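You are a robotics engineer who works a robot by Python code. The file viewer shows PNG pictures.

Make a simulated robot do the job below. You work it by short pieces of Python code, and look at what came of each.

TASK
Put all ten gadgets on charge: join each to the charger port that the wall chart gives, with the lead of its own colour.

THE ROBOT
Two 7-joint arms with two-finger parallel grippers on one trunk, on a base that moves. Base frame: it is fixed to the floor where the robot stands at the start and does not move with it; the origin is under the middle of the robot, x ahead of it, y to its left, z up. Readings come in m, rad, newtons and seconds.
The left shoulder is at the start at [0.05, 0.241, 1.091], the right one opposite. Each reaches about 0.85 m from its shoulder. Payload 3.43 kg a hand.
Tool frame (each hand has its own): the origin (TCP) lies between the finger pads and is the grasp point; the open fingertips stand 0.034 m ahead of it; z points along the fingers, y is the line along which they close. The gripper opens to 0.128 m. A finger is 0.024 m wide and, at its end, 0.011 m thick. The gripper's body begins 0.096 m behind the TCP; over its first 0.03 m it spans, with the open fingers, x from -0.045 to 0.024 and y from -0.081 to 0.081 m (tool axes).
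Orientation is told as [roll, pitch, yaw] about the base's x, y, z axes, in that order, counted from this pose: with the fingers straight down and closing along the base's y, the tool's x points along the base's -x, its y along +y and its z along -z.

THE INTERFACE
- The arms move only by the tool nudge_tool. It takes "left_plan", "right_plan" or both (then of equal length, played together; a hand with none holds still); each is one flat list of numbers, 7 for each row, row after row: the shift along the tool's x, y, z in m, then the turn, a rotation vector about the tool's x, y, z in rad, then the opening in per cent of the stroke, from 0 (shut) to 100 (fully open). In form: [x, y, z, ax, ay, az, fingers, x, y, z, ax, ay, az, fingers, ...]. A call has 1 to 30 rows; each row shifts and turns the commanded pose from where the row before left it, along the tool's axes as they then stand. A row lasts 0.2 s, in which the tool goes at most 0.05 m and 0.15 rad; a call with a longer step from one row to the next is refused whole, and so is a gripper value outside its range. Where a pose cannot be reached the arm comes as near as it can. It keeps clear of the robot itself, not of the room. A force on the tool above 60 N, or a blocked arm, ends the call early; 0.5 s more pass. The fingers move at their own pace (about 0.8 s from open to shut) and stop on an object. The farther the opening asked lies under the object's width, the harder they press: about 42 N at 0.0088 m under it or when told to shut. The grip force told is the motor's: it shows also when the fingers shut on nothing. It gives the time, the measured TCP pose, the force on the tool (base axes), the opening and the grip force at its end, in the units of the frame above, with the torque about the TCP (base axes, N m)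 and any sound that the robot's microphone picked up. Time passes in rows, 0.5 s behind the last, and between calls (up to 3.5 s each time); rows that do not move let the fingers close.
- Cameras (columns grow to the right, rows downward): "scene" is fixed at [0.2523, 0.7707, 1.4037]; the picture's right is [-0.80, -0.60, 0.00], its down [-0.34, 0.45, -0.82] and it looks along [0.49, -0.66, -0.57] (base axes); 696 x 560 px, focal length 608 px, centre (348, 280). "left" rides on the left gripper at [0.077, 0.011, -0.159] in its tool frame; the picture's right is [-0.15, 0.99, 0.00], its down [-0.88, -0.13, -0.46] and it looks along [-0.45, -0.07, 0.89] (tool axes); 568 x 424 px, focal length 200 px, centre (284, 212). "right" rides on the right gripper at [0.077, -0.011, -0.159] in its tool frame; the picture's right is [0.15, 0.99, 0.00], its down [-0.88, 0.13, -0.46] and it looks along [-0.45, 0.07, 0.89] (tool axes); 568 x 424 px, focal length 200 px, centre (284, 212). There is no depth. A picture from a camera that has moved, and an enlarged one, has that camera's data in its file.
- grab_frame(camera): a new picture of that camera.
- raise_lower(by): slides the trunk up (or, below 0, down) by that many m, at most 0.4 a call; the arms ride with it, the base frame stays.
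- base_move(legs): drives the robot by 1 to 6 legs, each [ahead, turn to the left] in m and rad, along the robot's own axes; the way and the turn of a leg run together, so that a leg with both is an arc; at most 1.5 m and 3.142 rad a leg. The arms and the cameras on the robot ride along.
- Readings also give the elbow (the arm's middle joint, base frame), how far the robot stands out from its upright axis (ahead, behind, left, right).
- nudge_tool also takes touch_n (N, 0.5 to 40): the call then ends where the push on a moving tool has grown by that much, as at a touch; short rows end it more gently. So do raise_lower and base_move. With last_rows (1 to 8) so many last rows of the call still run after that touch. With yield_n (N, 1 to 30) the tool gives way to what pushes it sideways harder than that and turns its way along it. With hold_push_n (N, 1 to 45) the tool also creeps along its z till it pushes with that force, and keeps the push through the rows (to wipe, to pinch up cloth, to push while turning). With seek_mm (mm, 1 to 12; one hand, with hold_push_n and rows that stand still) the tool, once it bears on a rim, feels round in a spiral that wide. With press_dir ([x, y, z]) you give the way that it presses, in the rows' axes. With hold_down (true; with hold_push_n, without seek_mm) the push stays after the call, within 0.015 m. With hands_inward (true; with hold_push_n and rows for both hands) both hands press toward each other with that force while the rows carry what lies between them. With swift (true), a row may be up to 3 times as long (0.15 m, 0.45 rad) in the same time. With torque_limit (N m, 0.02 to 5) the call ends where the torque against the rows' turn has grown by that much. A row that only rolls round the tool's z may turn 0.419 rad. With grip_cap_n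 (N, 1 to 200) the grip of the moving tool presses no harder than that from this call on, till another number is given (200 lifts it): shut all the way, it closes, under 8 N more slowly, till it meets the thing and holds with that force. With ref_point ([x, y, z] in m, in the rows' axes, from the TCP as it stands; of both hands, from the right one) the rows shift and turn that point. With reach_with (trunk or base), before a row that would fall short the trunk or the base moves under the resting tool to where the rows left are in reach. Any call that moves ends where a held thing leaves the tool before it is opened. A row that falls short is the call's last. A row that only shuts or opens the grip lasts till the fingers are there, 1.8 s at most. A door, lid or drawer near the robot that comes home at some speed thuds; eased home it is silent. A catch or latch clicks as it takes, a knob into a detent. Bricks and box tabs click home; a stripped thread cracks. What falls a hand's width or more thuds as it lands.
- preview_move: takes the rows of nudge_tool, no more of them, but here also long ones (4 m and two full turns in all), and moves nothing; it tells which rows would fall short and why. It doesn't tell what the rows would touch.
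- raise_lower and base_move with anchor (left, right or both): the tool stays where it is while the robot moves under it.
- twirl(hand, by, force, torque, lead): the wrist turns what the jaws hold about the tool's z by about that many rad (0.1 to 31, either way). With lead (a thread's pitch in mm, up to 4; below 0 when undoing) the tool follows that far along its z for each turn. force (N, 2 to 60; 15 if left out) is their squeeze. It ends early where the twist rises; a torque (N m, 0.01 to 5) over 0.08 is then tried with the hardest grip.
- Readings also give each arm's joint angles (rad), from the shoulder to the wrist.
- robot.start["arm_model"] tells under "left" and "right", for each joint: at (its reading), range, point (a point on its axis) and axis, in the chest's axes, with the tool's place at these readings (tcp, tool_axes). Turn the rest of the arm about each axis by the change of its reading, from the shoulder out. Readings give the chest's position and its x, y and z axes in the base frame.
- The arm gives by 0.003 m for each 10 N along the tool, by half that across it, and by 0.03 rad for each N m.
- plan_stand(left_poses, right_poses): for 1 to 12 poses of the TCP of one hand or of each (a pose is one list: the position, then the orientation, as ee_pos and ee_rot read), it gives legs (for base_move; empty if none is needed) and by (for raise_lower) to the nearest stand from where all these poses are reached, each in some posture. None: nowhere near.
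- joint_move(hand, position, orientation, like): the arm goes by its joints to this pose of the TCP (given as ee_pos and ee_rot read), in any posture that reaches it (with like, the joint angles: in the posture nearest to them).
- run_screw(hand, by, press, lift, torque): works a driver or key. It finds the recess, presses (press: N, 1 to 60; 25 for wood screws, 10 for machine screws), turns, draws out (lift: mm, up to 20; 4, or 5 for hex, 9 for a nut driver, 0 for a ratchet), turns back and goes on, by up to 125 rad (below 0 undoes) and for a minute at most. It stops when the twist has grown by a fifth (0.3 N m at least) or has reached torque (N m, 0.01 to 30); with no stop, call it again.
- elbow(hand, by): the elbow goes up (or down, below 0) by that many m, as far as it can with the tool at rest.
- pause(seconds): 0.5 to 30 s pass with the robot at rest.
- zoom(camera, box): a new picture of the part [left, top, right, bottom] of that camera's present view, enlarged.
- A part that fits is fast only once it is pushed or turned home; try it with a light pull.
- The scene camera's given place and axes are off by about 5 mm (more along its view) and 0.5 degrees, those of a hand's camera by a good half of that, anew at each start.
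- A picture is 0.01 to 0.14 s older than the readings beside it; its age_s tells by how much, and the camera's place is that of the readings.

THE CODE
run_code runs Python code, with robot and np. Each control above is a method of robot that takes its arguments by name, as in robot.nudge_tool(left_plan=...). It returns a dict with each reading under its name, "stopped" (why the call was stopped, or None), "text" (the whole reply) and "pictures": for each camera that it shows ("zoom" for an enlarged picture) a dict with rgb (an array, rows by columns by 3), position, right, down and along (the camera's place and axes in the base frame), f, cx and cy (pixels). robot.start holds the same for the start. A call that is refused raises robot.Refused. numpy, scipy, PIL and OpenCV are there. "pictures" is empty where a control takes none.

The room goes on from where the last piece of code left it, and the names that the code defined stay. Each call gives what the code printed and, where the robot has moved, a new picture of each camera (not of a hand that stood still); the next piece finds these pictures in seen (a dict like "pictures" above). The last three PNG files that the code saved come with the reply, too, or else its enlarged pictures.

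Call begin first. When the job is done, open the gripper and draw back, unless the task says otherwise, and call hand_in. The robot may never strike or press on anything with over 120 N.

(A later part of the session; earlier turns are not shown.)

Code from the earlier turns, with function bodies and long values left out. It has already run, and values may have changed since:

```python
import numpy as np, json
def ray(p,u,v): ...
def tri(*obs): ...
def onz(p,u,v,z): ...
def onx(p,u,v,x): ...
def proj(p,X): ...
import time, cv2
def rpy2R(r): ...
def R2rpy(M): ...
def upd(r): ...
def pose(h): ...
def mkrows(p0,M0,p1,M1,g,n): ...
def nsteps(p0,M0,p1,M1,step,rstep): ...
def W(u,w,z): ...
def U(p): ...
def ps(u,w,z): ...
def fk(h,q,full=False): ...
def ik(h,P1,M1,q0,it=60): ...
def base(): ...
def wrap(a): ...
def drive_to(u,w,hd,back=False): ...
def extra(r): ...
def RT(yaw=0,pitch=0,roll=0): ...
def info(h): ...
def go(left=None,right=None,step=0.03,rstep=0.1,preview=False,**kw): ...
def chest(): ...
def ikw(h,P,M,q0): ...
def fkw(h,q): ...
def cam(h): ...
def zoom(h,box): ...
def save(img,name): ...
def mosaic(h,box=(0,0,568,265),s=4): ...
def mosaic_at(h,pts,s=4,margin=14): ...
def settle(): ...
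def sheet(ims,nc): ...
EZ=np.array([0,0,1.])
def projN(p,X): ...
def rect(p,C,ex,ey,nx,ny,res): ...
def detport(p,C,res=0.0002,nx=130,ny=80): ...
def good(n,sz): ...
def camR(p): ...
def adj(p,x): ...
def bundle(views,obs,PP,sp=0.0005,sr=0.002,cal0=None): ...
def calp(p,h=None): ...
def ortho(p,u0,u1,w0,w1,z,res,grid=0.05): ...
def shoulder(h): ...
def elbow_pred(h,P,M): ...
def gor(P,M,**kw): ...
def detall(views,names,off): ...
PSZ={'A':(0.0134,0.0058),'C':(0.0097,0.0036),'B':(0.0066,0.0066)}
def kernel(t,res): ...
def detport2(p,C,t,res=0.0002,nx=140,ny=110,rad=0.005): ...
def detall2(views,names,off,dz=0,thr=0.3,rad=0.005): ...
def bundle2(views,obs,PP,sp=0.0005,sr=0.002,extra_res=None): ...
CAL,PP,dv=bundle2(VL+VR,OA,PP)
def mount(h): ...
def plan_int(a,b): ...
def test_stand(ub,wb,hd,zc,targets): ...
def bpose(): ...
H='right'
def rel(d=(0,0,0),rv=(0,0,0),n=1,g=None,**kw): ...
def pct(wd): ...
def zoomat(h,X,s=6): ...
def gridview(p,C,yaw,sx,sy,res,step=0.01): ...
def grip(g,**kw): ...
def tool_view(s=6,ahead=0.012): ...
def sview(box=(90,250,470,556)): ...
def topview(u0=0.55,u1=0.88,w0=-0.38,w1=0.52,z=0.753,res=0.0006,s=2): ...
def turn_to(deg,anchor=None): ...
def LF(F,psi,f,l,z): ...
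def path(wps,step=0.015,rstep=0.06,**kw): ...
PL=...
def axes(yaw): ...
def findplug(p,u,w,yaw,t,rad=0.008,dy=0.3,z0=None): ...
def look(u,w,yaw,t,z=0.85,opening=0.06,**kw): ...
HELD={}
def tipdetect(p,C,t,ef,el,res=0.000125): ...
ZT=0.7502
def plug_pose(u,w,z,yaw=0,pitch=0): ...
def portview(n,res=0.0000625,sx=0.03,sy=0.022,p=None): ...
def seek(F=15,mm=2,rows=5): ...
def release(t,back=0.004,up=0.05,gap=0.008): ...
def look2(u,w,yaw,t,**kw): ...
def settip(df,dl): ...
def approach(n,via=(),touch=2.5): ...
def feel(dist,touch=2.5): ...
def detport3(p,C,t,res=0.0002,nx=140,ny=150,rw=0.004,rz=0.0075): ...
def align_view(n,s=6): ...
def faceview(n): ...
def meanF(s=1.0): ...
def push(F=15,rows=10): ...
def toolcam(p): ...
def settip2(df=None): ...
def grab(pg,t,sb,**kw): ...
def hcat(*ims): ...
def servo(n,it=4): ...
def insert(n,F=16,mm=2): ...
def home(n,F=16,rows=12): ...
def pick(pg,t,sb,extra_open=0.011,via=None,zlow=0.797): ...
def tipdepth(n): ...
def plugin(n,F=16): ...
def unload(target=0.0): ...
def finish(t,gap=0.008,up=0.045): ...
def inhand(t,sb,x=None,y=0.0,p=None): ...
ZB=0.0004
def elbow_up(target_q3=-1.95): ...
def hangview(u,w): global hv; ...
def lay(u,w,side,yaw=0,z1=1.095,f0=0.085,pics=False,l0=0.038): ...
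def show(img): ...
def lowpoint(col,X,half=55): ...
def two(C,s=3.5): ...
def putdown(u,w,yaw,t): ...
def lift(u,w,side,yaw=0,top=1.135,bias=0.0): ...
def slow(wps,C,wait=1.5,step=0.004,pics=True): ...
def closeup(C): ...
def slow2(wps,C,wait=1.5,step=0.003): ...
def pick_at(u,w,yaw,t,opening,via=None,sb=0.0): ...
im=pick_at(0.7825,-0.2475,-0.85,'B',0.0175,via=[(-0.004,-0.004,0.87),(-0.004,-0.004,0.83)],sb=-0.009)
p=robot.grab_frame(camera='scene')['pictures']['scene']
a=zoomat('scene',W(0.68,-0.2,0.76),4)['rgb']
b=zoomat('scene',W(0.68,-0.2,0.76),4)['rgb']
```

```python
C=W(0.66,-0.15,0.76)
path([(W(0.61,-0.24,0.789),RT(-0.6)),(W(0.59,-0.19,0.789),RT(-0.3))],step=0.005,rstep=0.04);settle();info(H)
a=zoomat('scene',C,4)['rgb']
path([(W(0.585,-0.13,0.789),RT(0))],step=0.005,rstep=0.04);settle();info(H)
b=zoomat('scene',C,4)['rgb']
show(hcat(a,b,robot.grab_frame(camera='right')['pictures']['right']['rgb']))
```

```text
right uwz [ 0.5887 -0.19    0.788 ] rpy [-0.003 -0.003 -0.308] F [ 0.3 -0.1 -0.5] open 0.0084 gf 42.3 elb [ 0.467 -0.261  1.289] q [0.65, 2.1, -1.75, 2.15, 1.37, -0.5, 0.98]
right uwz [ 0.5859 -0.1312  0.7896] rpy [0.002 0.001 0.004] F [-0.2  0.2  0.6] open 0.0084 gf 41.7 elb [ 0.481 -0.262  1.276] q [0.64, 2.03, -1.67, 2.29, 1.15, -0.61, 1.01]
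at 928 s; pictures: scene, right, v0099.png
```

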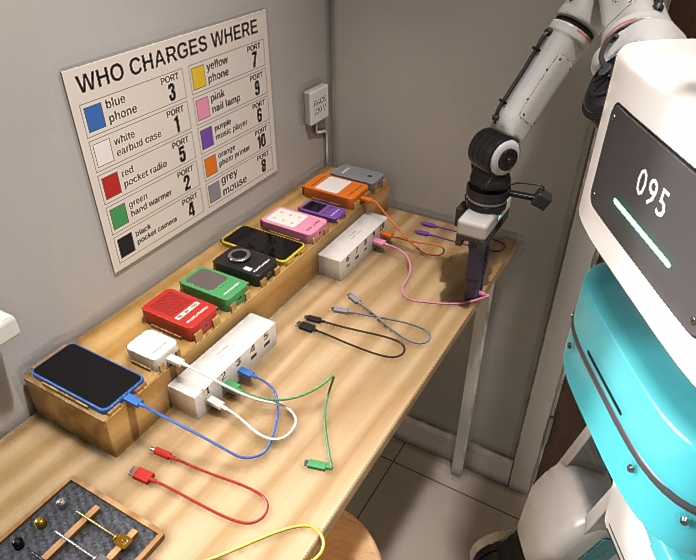

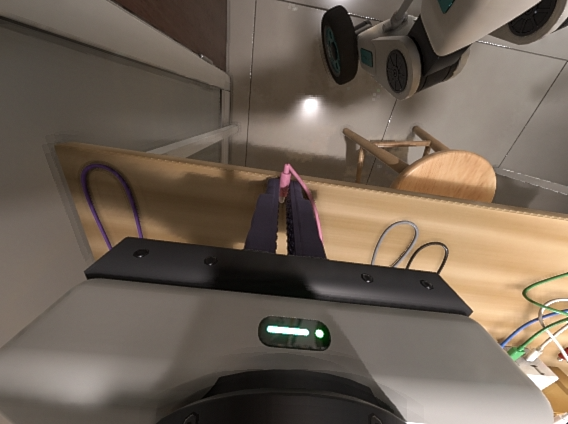

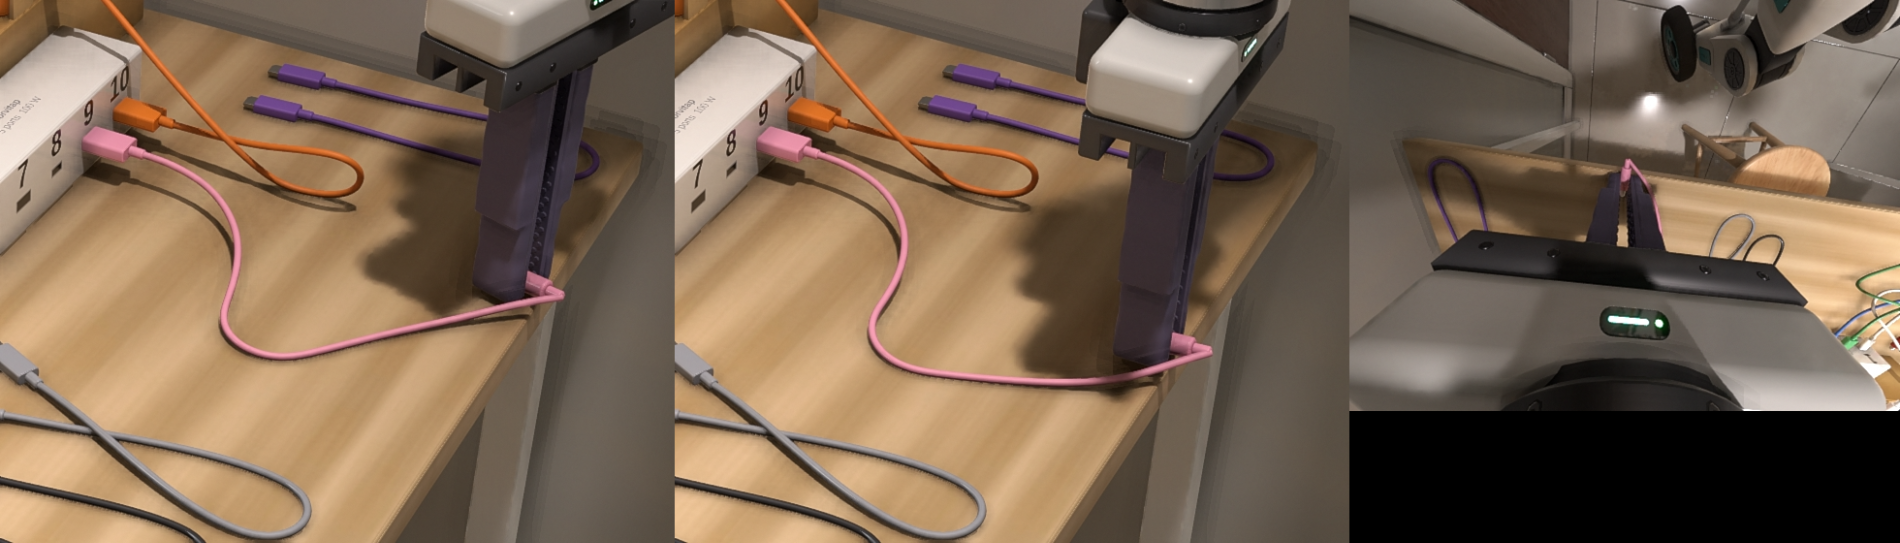

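```python
C=W(0.70,-0.13,0.77)
path([(W(0.59,-0.135,0.84),RT(0)),(W(0.67,-0.13,0.86),RT(0))],step=0.006,rstep=0.04);settle();info(H)
a=zoomat('scene',C,4)['rgb']
path([(W(0.755,-0.11,0.85),RT(0))],step=0.005,rstep=0.04);upd(robot.pause(seconds=1.5));info(H)
b=zoomat('scene',C,4)['rgb']
show(hcat(a,b,robot.grab_frame(camera='right')['pictures']['right']['rgb']))
```

```text
right uwz [ 0.6695 -0.1275  0.8602] rpy [0.002 0.001 0.004] F [-0.4  0.1  0. ] open 0.0084 gf 41.8 elb [ 0.478 -0.261  1.284] q [0.67, 2.06, -1.32, 2.15, 1.61, -0.89, 0.69]
right uwz [ 0.754  -0.1108  0.8496] rpy [-0.004  0.001 -0.004] F [-0.7  0.3  0.3] open 0.0084 gf 42.1 elb [ 0.535 -0.254  1.228] q [0.67, 1.8, -1.15, 1.86, 1.62, -1.07, 0.66]
at 939 s; pictures: scene, right, v0100.png
```

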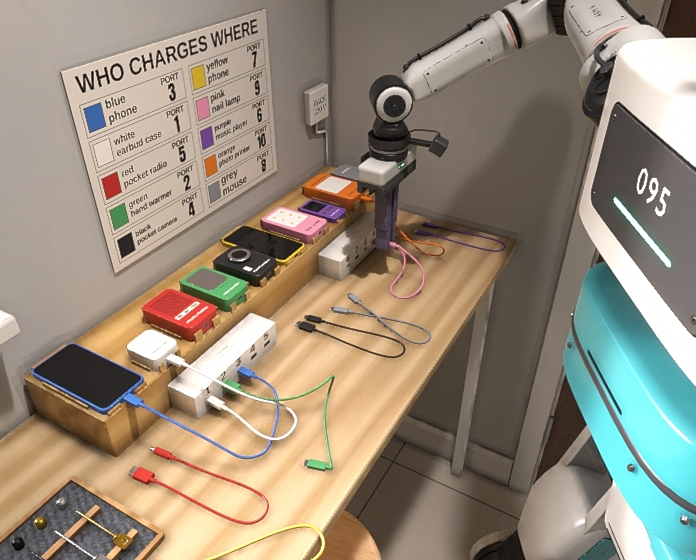

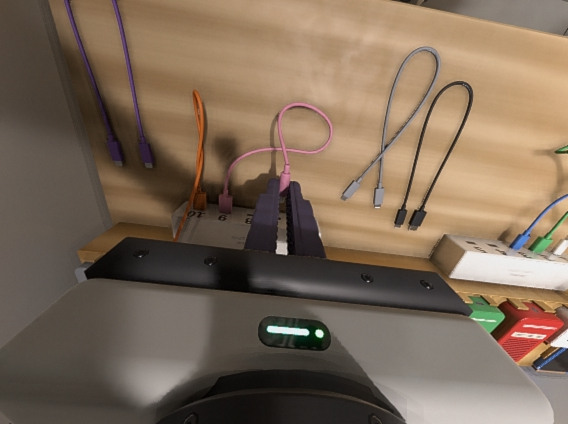

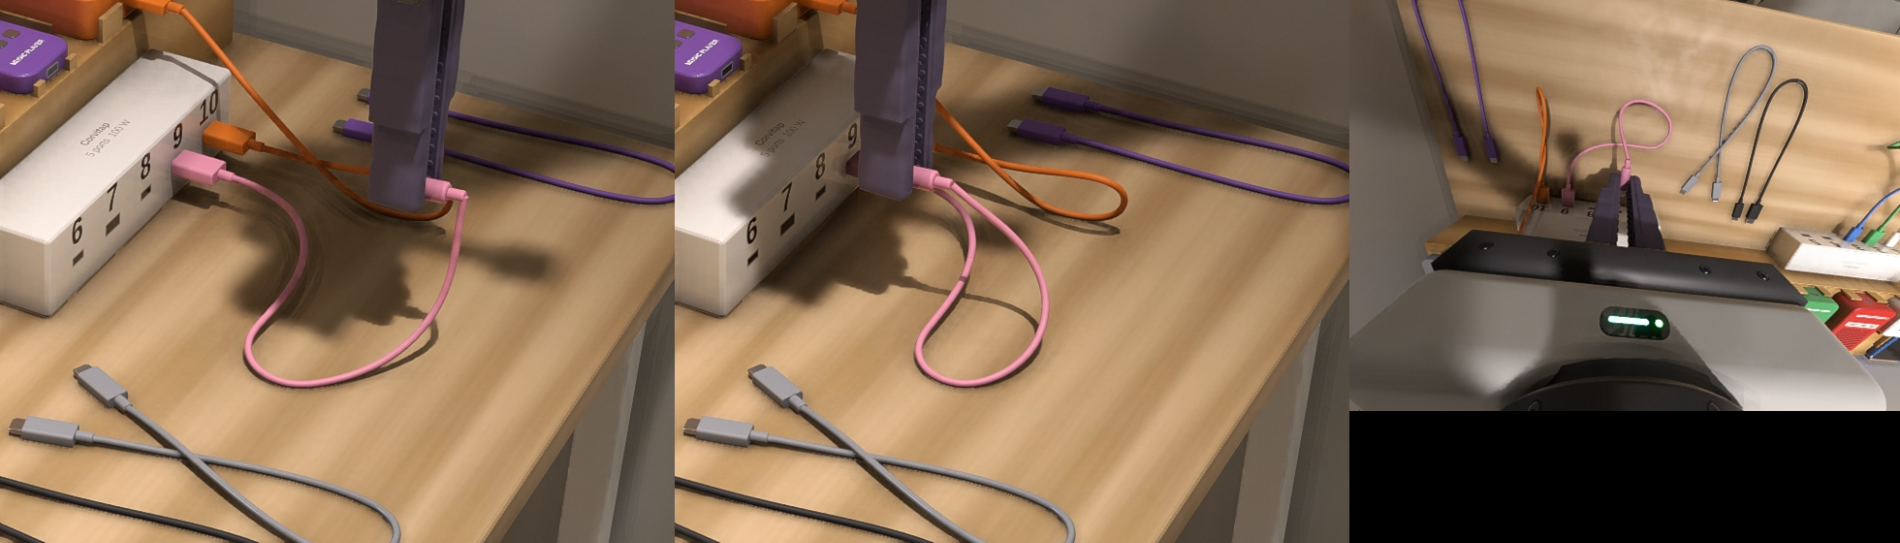

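```python
path([(W(0.781,-0.105,0.82),RT(0)),(W(0.781,-0.105,0.79),RT(0))],step=0.004)
rel((0,0,-0.008),n=8,touch_n=2.5);upd(robot.pause(seconds=2));info(H)
rel((0,0,0.0005));settle();info(H)
a=tool_view()['rgb'];b=zoomat('scene',W(0.74,-0.11,0.76),5)['rgb']
show(hcat(a,b))
```

```text
right uwz [ 0.7833 -0.1044  0.7848] rpy [-0.004  0.001 -0.004] F [0. 0. 0.] open 0.0084 gf 41.9 elb [ 0.568 -0.238  1.176] q [0.61, 1.61, -1.17, 1.67, 1.54, -1.01, 0.64]
right uwz [ 0.7833 -0.1044  0.7848] rpy [-0.004  0.001 -0.004] F [ 0.8  0.  -0.2] open 0.0084 gf 41.5 elb [ 0.568 -0.238  1.176] q [0.61, 1.61, -1.17, 1.67, 1.54, -1.01, 0.64]
at 948 s; pictures: scene, right, v0101.png
```

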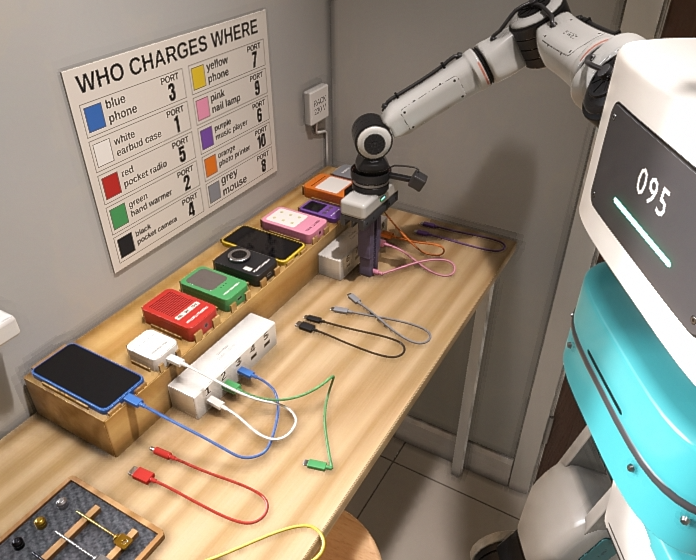

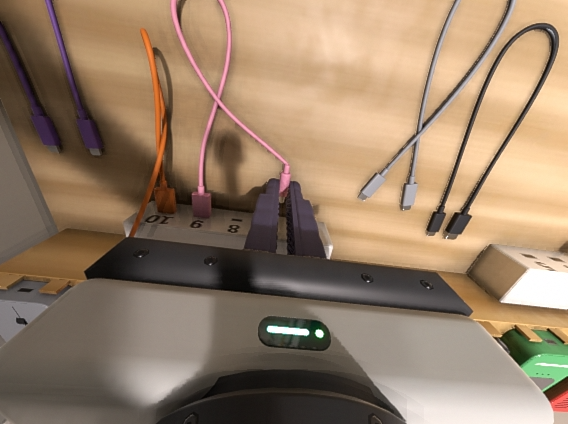

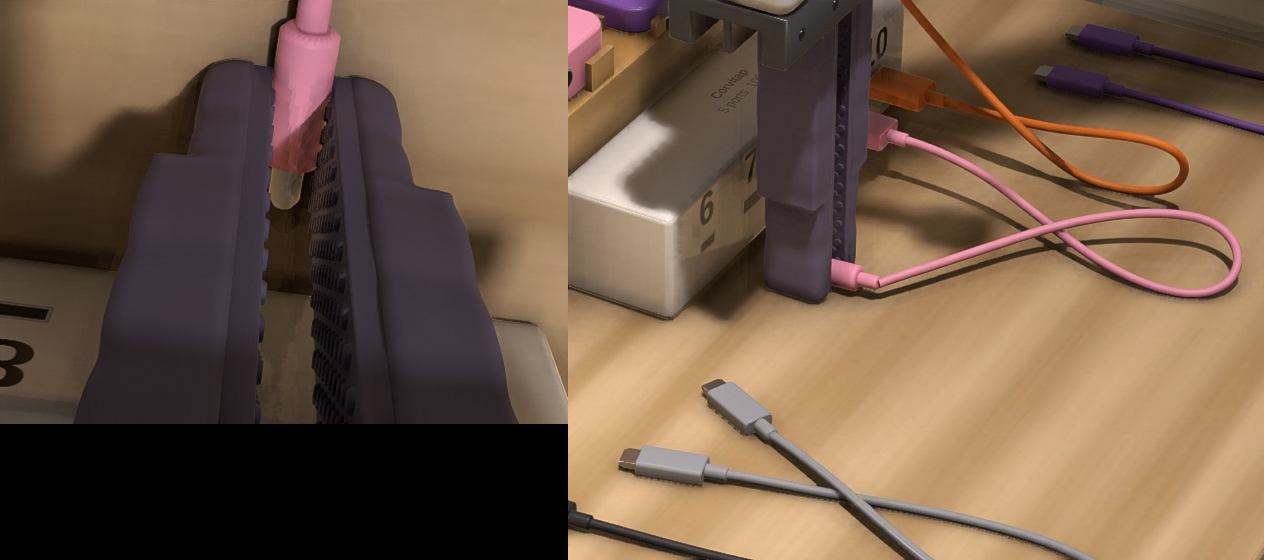

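```python
grip(pct(0.0125));upd(robot.pause(seconds=1));info(H)
a=tool_view()['rgb']
rel((-0.008,0,0),n=5);settle();info(H)
b=tool_view()['rgb']
show(hcat(a,b,zoomat('scene',W(0.76,-0.11,0.76),6)['rgb']))
```

```text
right uwz [ 0.7833 -0.1044  0.7848] rpy [-0.004  0.001 -0.004] F [ 0.4  0.2 -0.2] open 0.0126 gf 0.0 elb [ 0.568 -0.238  1.176] q [0.61, 1.61, -1.17, 1.67, 1.54, -1.01, 0.64]
right uwz [ 0.774  -0.1043  0.786 ] rpy [-0.004  0.001 -0.004] F [0.5 0.5 0.4] open 0.0126 gf 0.0 elb [ 0.562 -0.242  1.186] q [0.6, 1.63, -1.18, 1.71, 1.54, -0.99, 0.66]
at 951 s; pictures: scene, right, v0102.png
```

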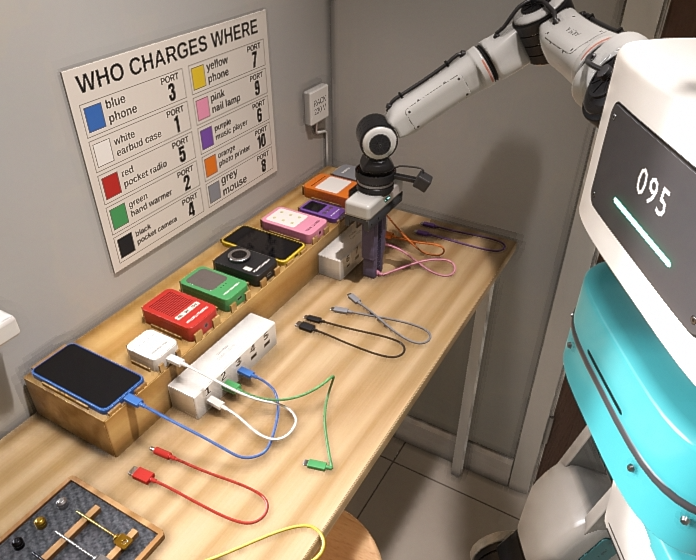

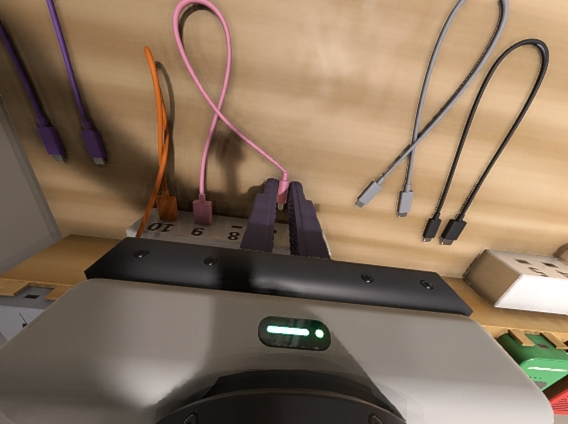

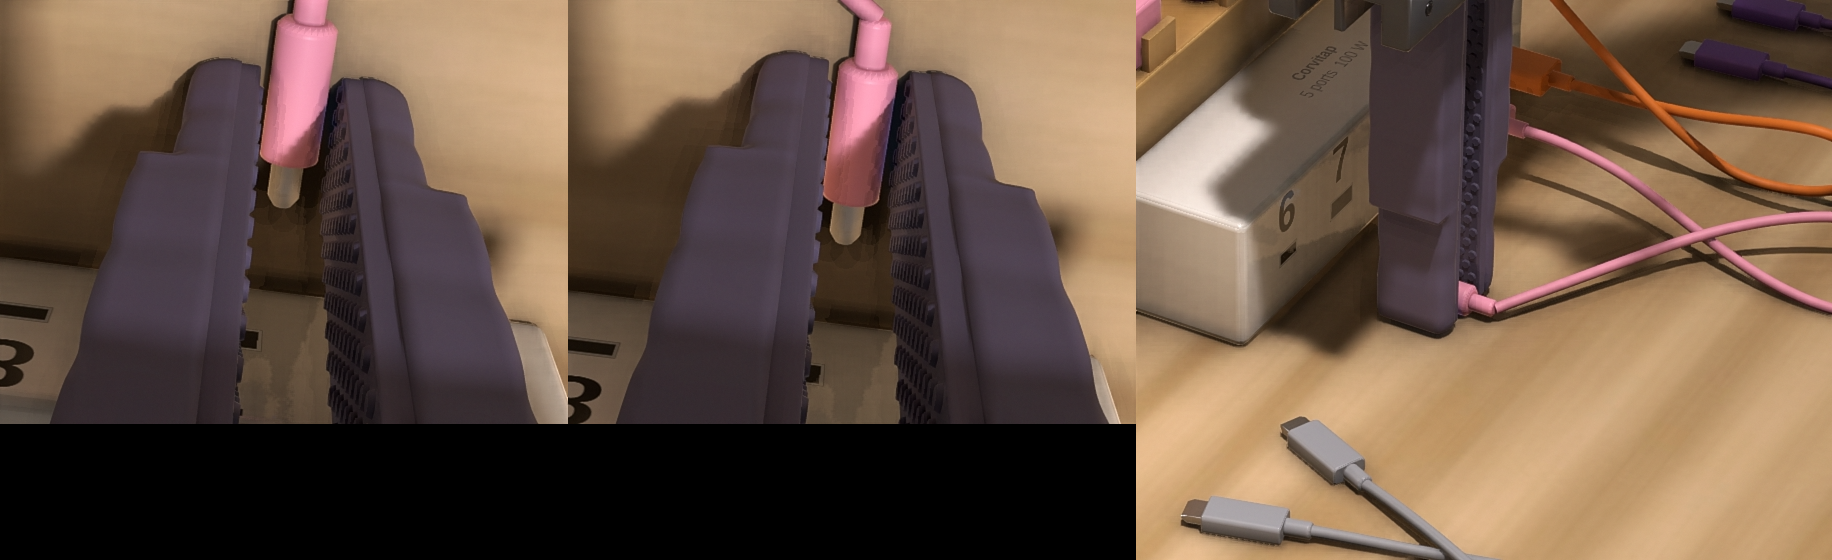

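```python
def regrip(t,sb):
    r=rel((0,0,-0.005),n=5,touch_n=2.5);P,M=pose(H);print('touch z',round(P[2],4),r['stopped'] is not None)
    rel((0,0,0.0006));grip(0);settle();info(H)
    p=tool_view();P,M=pose(H)
    ef=-M[:,0].copy();ef[2]=0;ef/=np.linalg.norm(ef);el=np.cross(EZ,ef)
    HELD.clear();HELD.update(t=t,p=p,P=P,M=M,ef=ef,el=el,sb=sb)
    return cv2.resize(p['rgb'],(643,480))
rel((-0.008,0,0),n=6);settle();info(H)
a=regrip('B',0.007)
show(hcat(a,settip2(),zoomat('scene',W(0.76,-0.11,0.76),6)['rgb']))
```

```text
right uwz [ 0.7678 -0.105   0.7847] rpy [-0.004  0.001 -0.004] F [-0.2 -0.8  0.2] open 0.0126 gf 0.0 elb [ 0.561 -0.24   1.189] q [0.59, 1.65, -1.19, 1.74, 1.53, -0.97, 0.68]
touch z 0.7842 True
right uwz [ 0.7682 -0.1044  0.7842] rpy [ 0.    -0.008 -0.002] F [-0.4  0.   0.3] open 0.0084 gf 41.8 elb [ 0.56  -0.242  1.191] q [0.59, 1.65, -1.19, 1.74, 1.53, -0.96, 0.68]
tip_t [-0.0257  0.      0.0295]
at 956 s; pictures: scene, right, v0103.png
```

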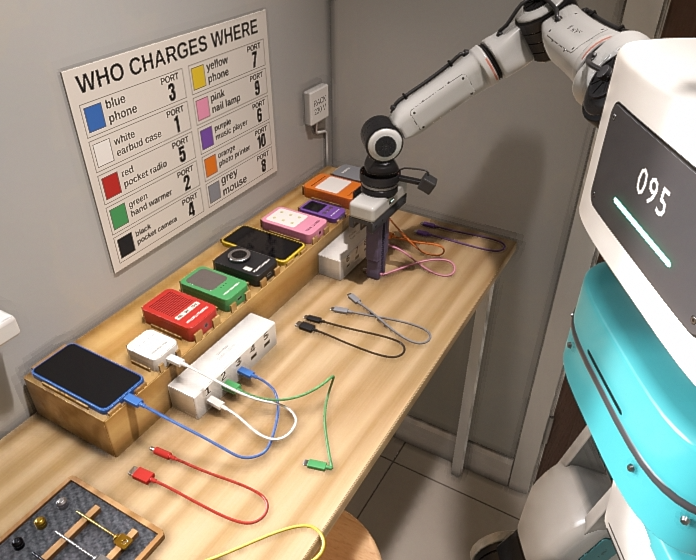

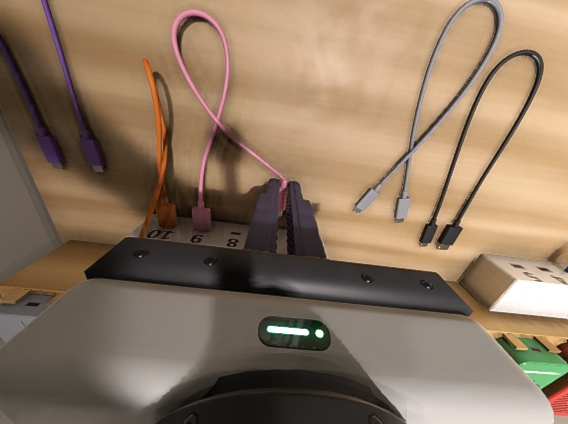

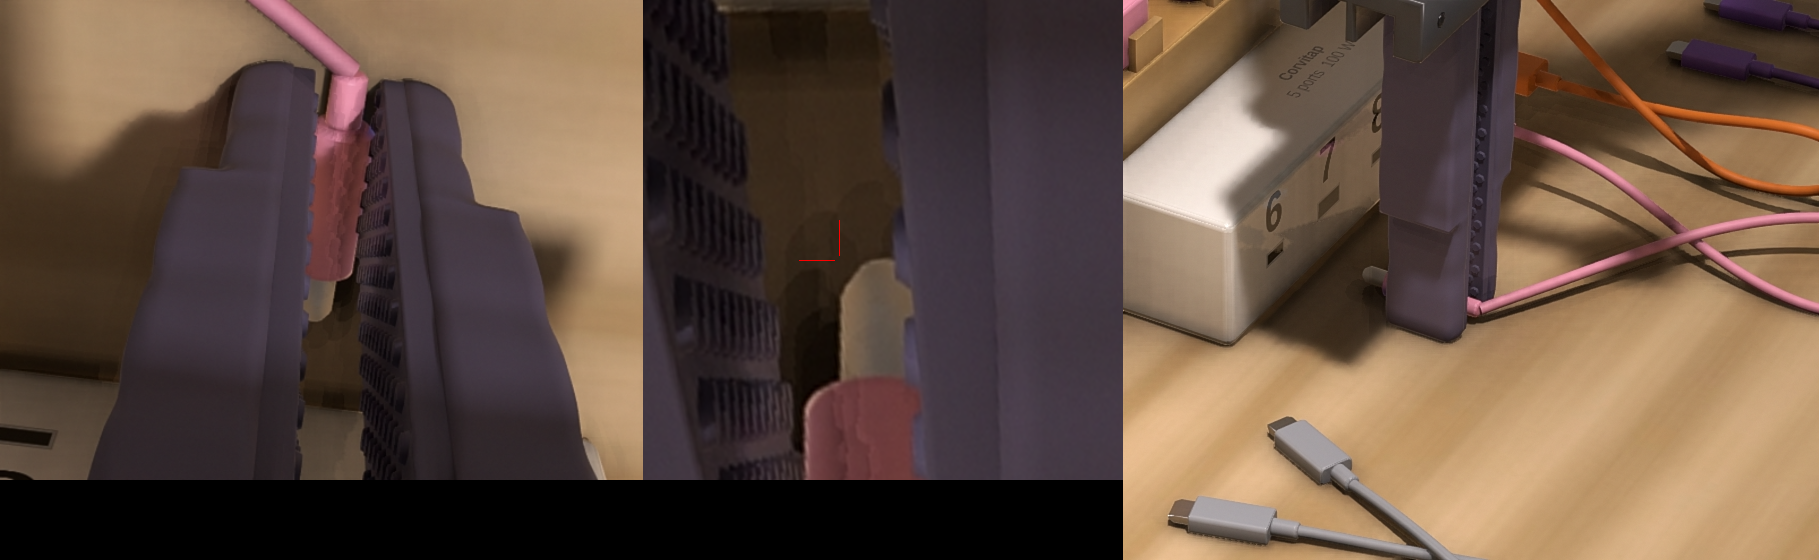

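```python
pu=U(PP['pink']);print(pu,PSZ)
e,im=approach('pink',via=[(W(0.768,-0.10,0.83),RT(0)),plug_pose(0.80,-0.075,0.835)])
im2,ok,dw,dz=servo('pink');print(ok,dw,dz)
show(hcat(im,im2,faceview('pink'),zoomat('scene',PP['pink'],6)['rgb']))
```

```text
[ 0.8667 -0.0694  0.8295] {'A': (0.0134, 0.0058), 'C': (0.0097, 0.0036), 'B': (0.0066, 0.0066)}
right uwz [ 0.8342 -0.0684  0.8582] rpy [-0.002 -0.008  0.005] F [1.1 0.6 0.4] open 0.0084 gf 42.4 elb [ 0.584 -0.228  1.161] q [0.73, 1.5, -0.95, 1.59, 1.51, -1.35, 0.63]
pink score 0.13 port-map [ 0.2 -0.4  0.1] port-tip [ 6.7 -0.9  0.3] by ee [ 6.5 -1.1  0.6] ypr [ 0.002  0.    -0.005]
pink score 0.13 port-map [ 0.2 -0.4  0.1] port-tip [ 6.7 -0.9  0.3] by ee [ 6.5 -1.1  0.6] ypr [ 0.002  0.    -0.005]
pink score 0.18 port-map [-0.6  1.  -0.3] port-tip [ 5.9  0.8 -0.9] by ee [ 6.   0.3 -1. ] ypr [ 0.003  0.001 -0.004]
pink score 0.16 port-map [-0.7  0.7 -0.4] port-tip [ 6.6 -0.2 -1. ] by ee [ 7.3 -1.  -1.6] ypr [ 0.002  0.    -0.004]
True -0.0001670983908125288 -0.00030241907347801166
at 962 s; pictures: scene, right, v0104.png
```

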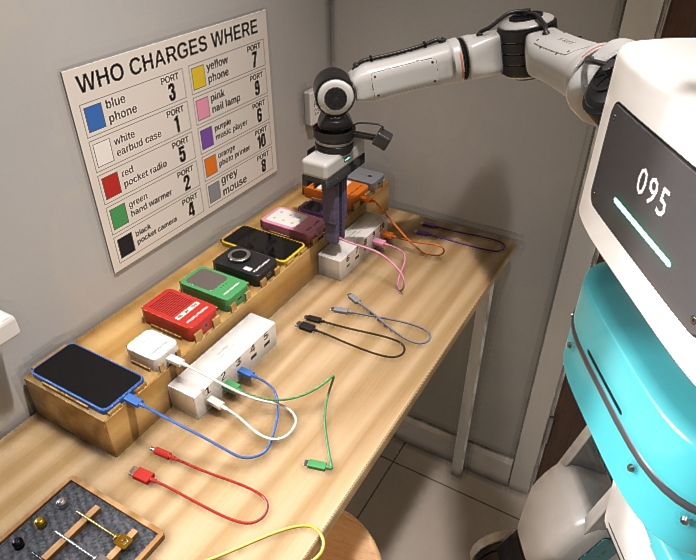

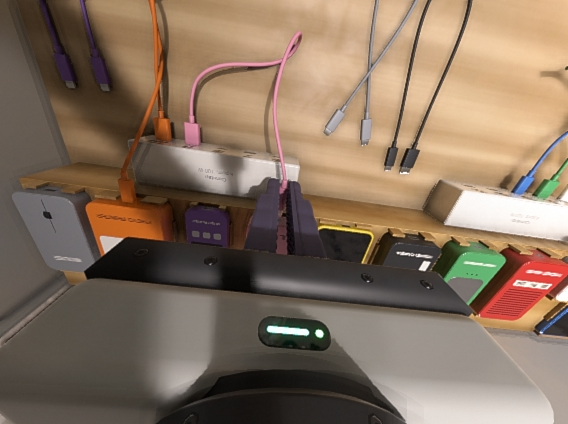

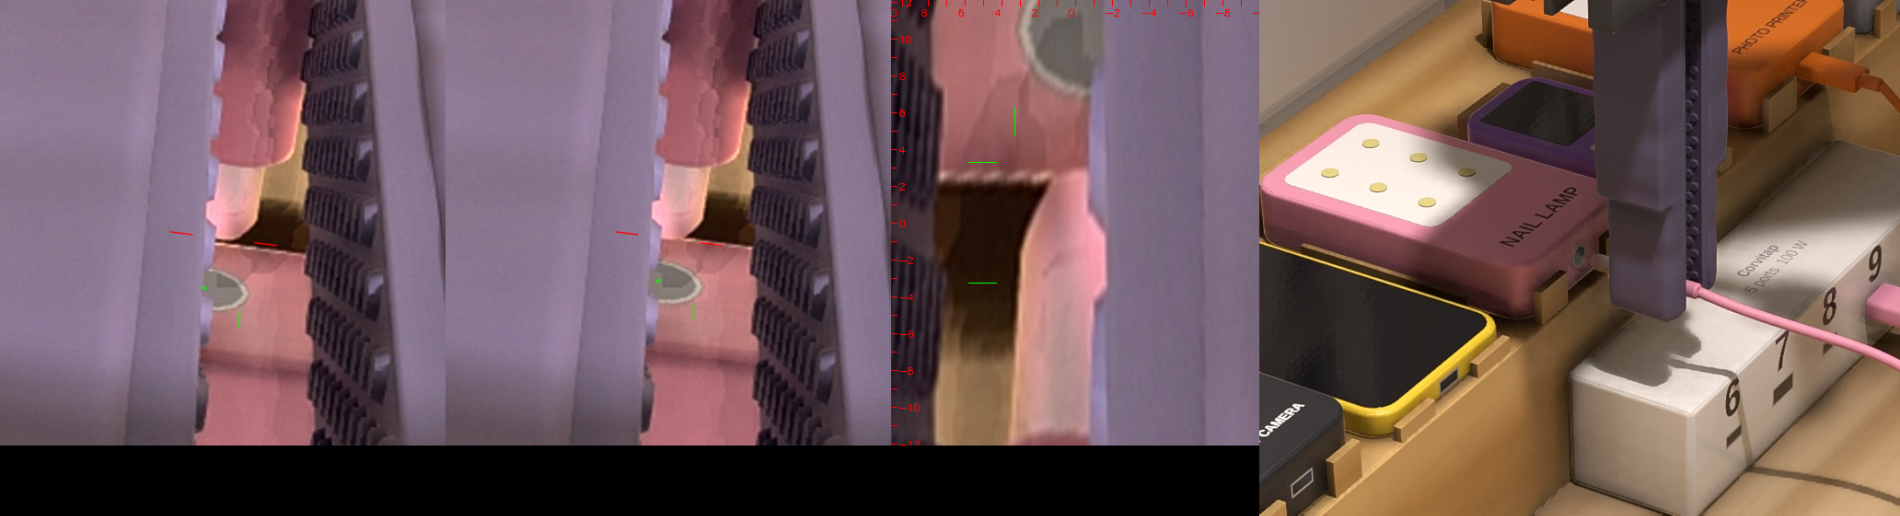

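```python
snap,a=plugin('pink');print(snap)
show(hcat(a,faceview('pink'),zoomat('scene',PP['pink'],6)['rgb']))
```

```text
advance [10.4 -0.2 -0.3] tip-port [2.9 0.8 1.1] clock 964.3 snap False
right uwz [ 0.8439 -0.0687  0.8601] rpy [-0.002  0.     0.005] F [-5.1  0.3  0.6] open 0.0084 gf 42.0 elb [ 0.59  -0.221  1.154] q [0.74, 1.47, -0.94, 1.53, 1.5, -1.38, 0.6]
  >> heard: snap
advance [5.9 0.4 0.4] tip-port [8.4 1.1 1.1] clock 966.9 snap True
right uwz [ 0.8498 -0.0683  0.8605] rpy [-0.004  0.013  0.003] F [-14.4  -0.3   3.3] open 0.0084 gf 42.2 elb [ 0.597 -0.214  1.147] q [0.76, 1.43, -0.93, 1.48, 1.49, -1.42, 0.57]
True
at 967 s; pictures: scene, right, v0105.png
```

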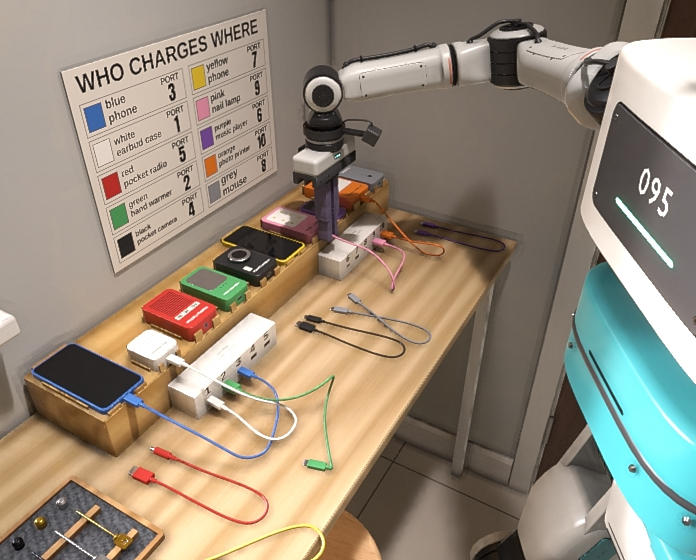

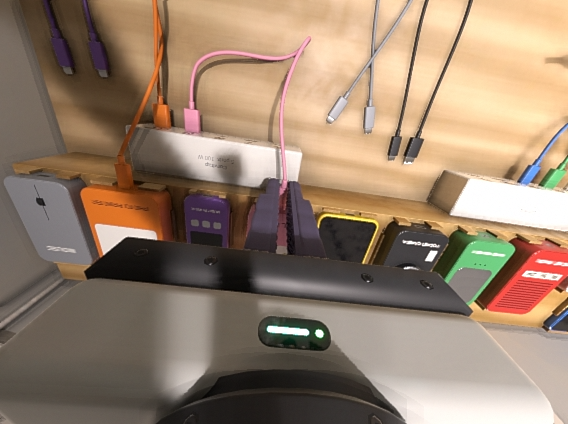

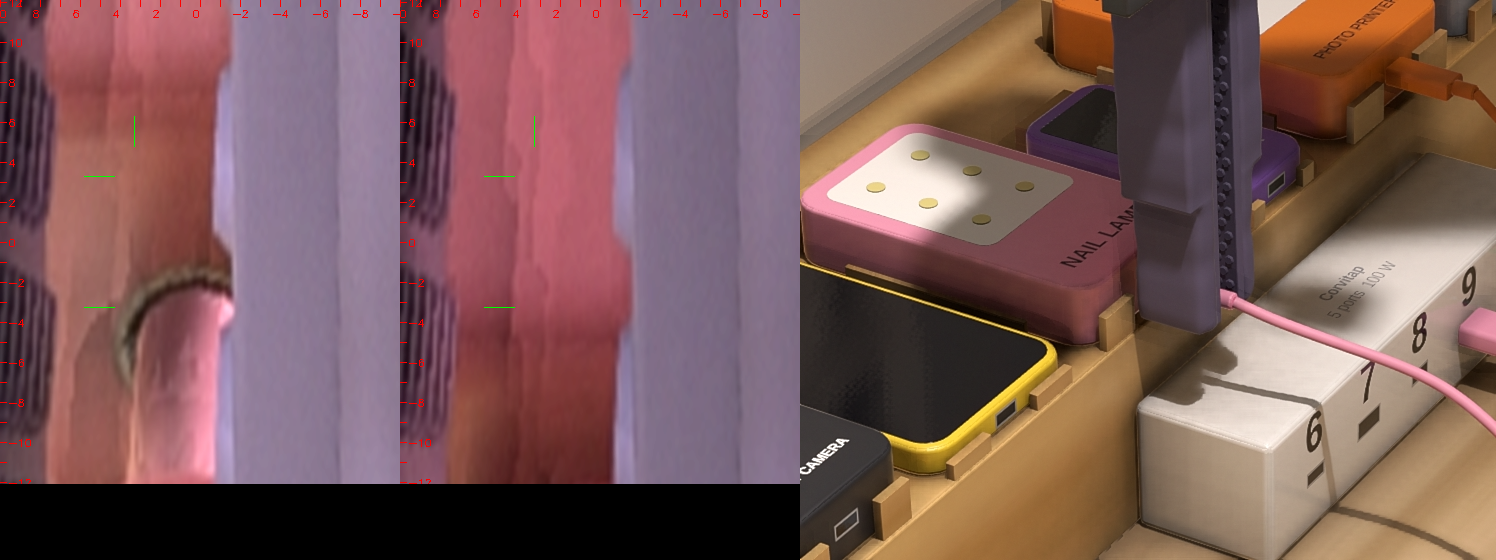

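```python
finish('B',gap=0.007,up=0.06)
path([(W(0.76,-0.07,0.96),RT(0,-0.1))],step=0.02);upd(robot.pause(seconds=2));info(H)
show(ortho(calp(mosaic(H,(0,0,568,318),4),H),0.56,0.88,-0.36,0.22,ZT+0.003,0.00035))
show(hcat(zoomat('scene',W(0.76,-0.12,0.78),3)['rgb'],zoomat('scene',PP['pink'],6)['rgb']))
```

```text
pull test [ 2.2  0.3 -0. ] moved mm [-1.3 -0.3 -0.8]
rest [0.6 0.3 0. ]
right uwz [ 0.7585 -0.0711  0.961 ] rpy [ 0.003 -0.101 -0.004] F [-0.1 -0.8 -0.8] open 0.0166 gf 0.1 elb [ 0.509 -0.264  1.248] q [0.81, 1.89, -0.93, 2.04, 1.66, -1.31, 0.78]
at 982 s; pictures: scene, right, v0106.png, v0107.png
```

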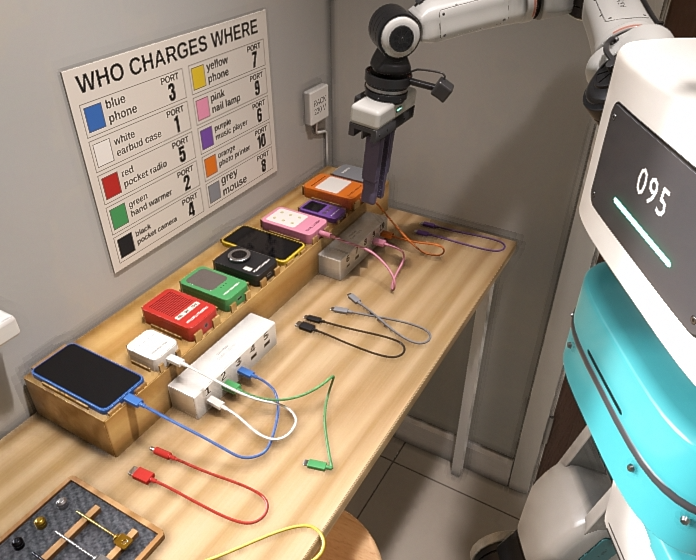

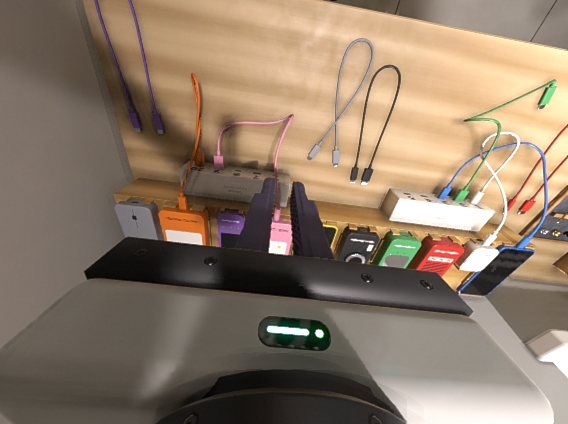

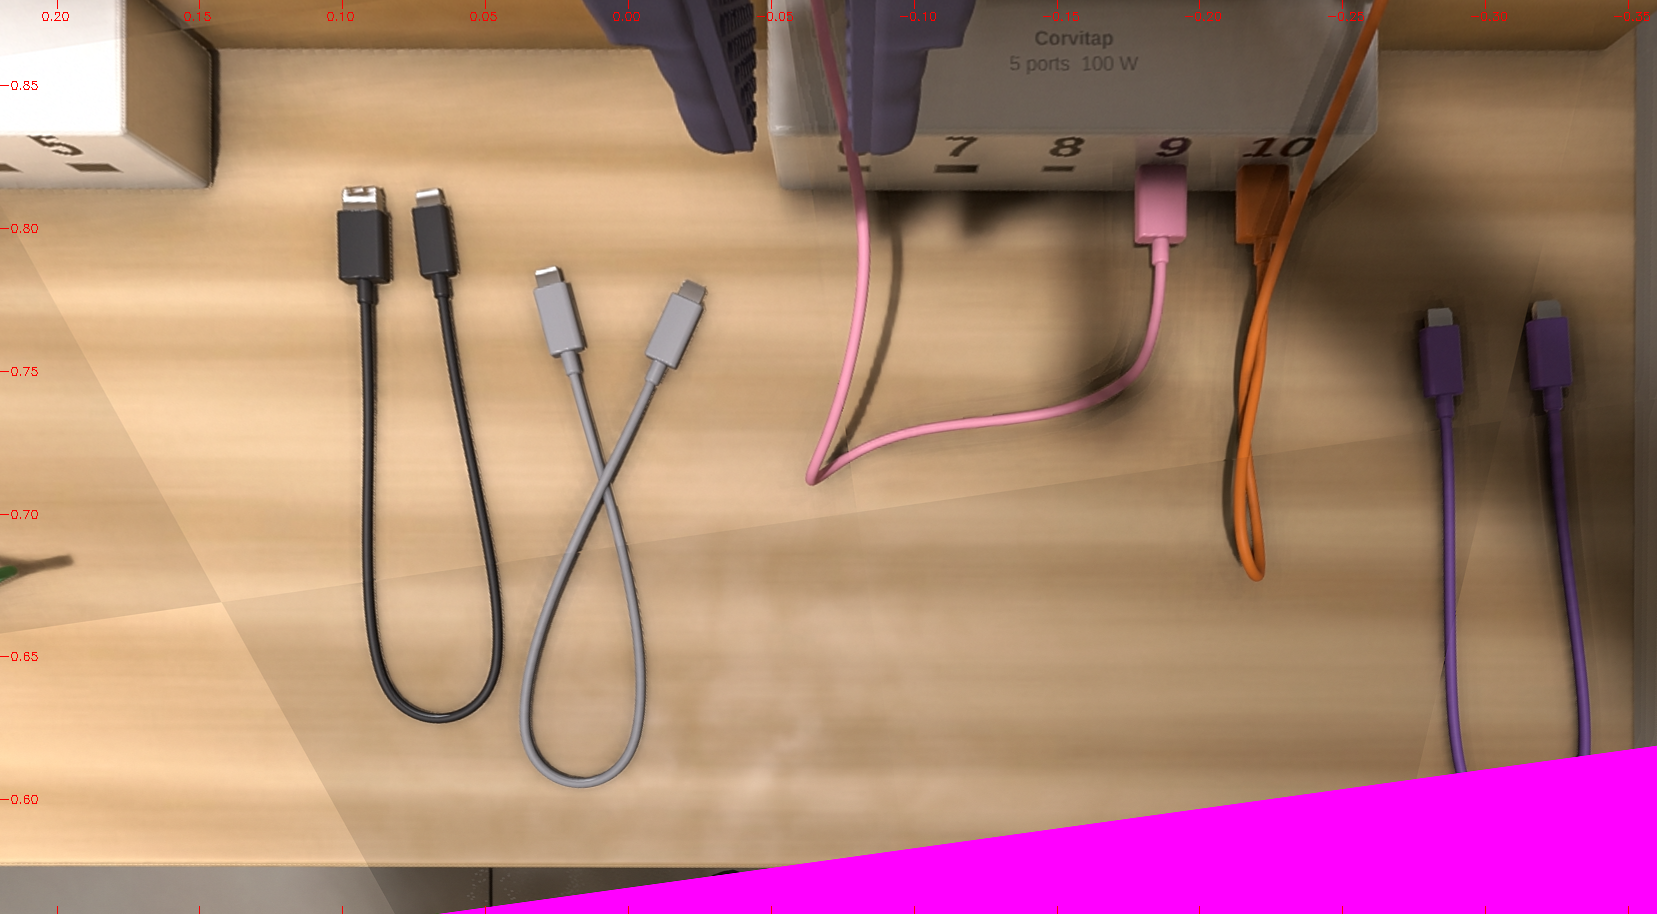

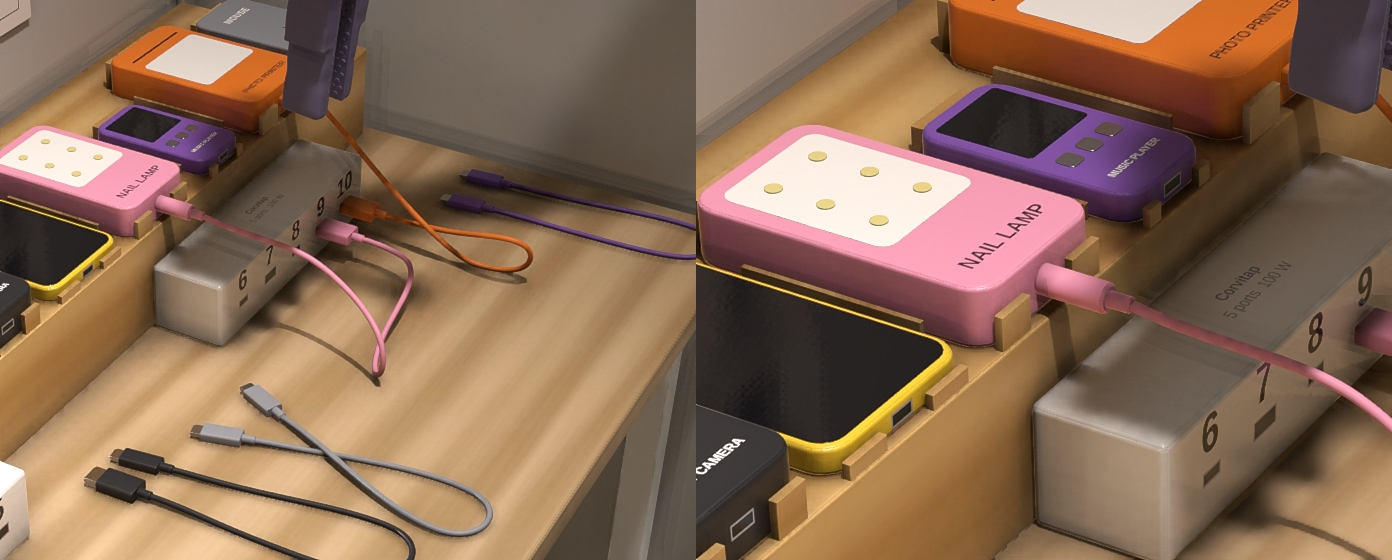

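```python
path([(W(0.74,-0.22,0.93),RT(0))],step=0.03)
pg,im=look2(0.755,-0.285,0.03,'C',rad=0.008,z=0.86,opening=0.03);info(H);show(im)
```

```text
plug [ 0.7534 -0.2844  0.075 ]
right uwz [ 0.7518 -0.2831  0.8598] rpy [-0.01   0.     0.036] F [-0.2 -0.5  0.7] open 0.0297 gf 0.1 elb [ 0.493 -0.27   1.246] q [0.86, 1.94, -1.48, 1.49, 1.89, -1.03, -0.0]
at 985 s; pictures: scene, right, v0108.png
```

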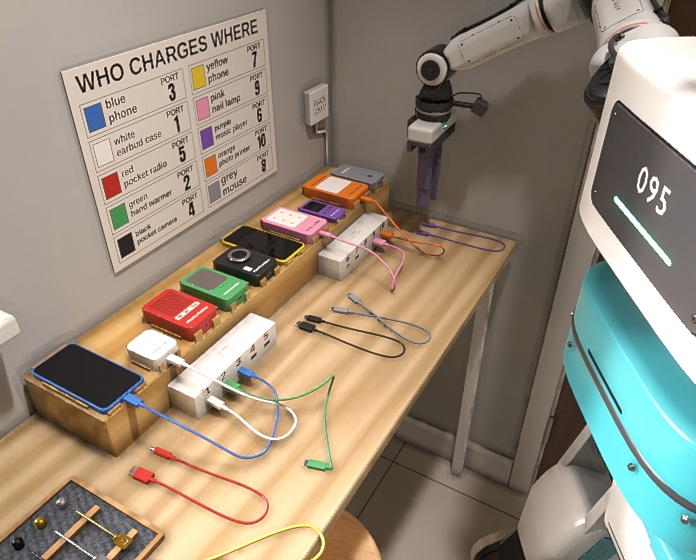

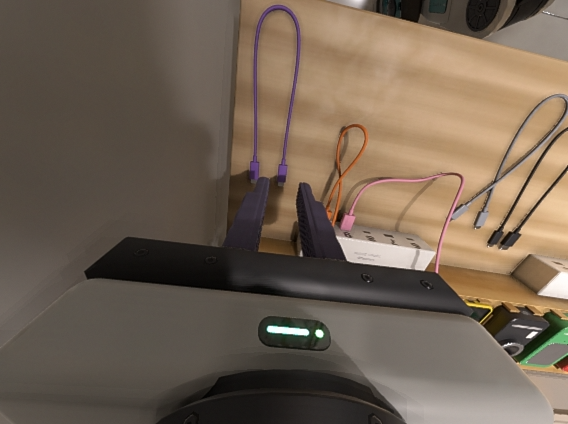

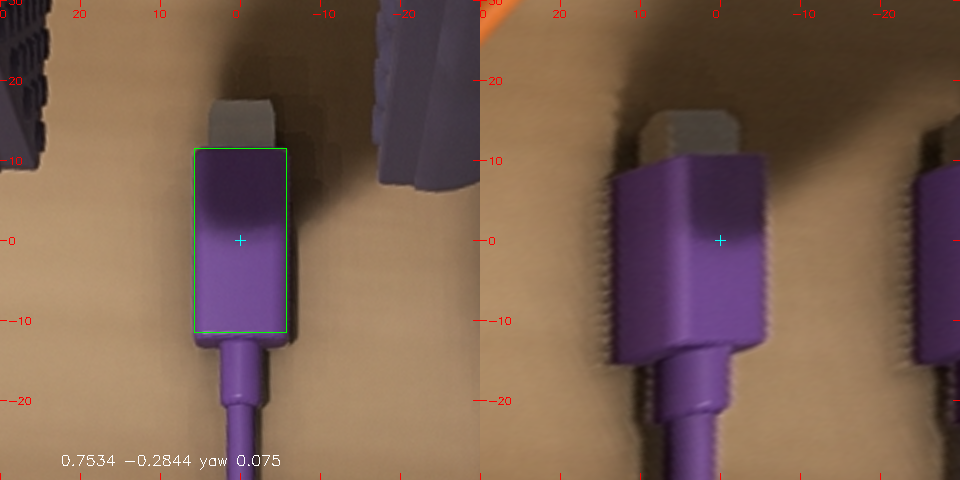

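```python
g=grab(pg,'C',0.005,extra_open=0.009)
C=W(0.67,-0.23,0.78)
path([(W(0.745,-0.285,0.83),RT(0.05)),(W(0.70,-0.28,0.90),RT(0))],step=0.006);upd(robot.pause(seconds=1));info(H)
show(hcat(g,zoomat('scene',C,4)['rgb']))
```

```text
touch z 0.7845 True
right uwz [ 0.7479 -0.2841  0.7854] rpy [0.    0.006 0.08 ] F [0.3 0.4 0.1] open 0.0108 gf 42.4 elb [ 0.521 -0.26   1.212] q [0.84, 1.8, -1.66, 1.39, 1.96, -0.84, -0.1]
tip_t [-0.0229  0.      0.031 ]
right uwz [ 0.6992 -0.2799  0.8993] rpy [0.    0.003 0.001] F [-0.9 -0.5 -0.8] open 0.0108 gf 42.2 elb [ 0.44  -0.269  1.284] q [0.84, 2.15, -1.47, 1.71, 1.93, -1.02, 0.03]
at 998 s; pictures: scene, right, v0109.png
```

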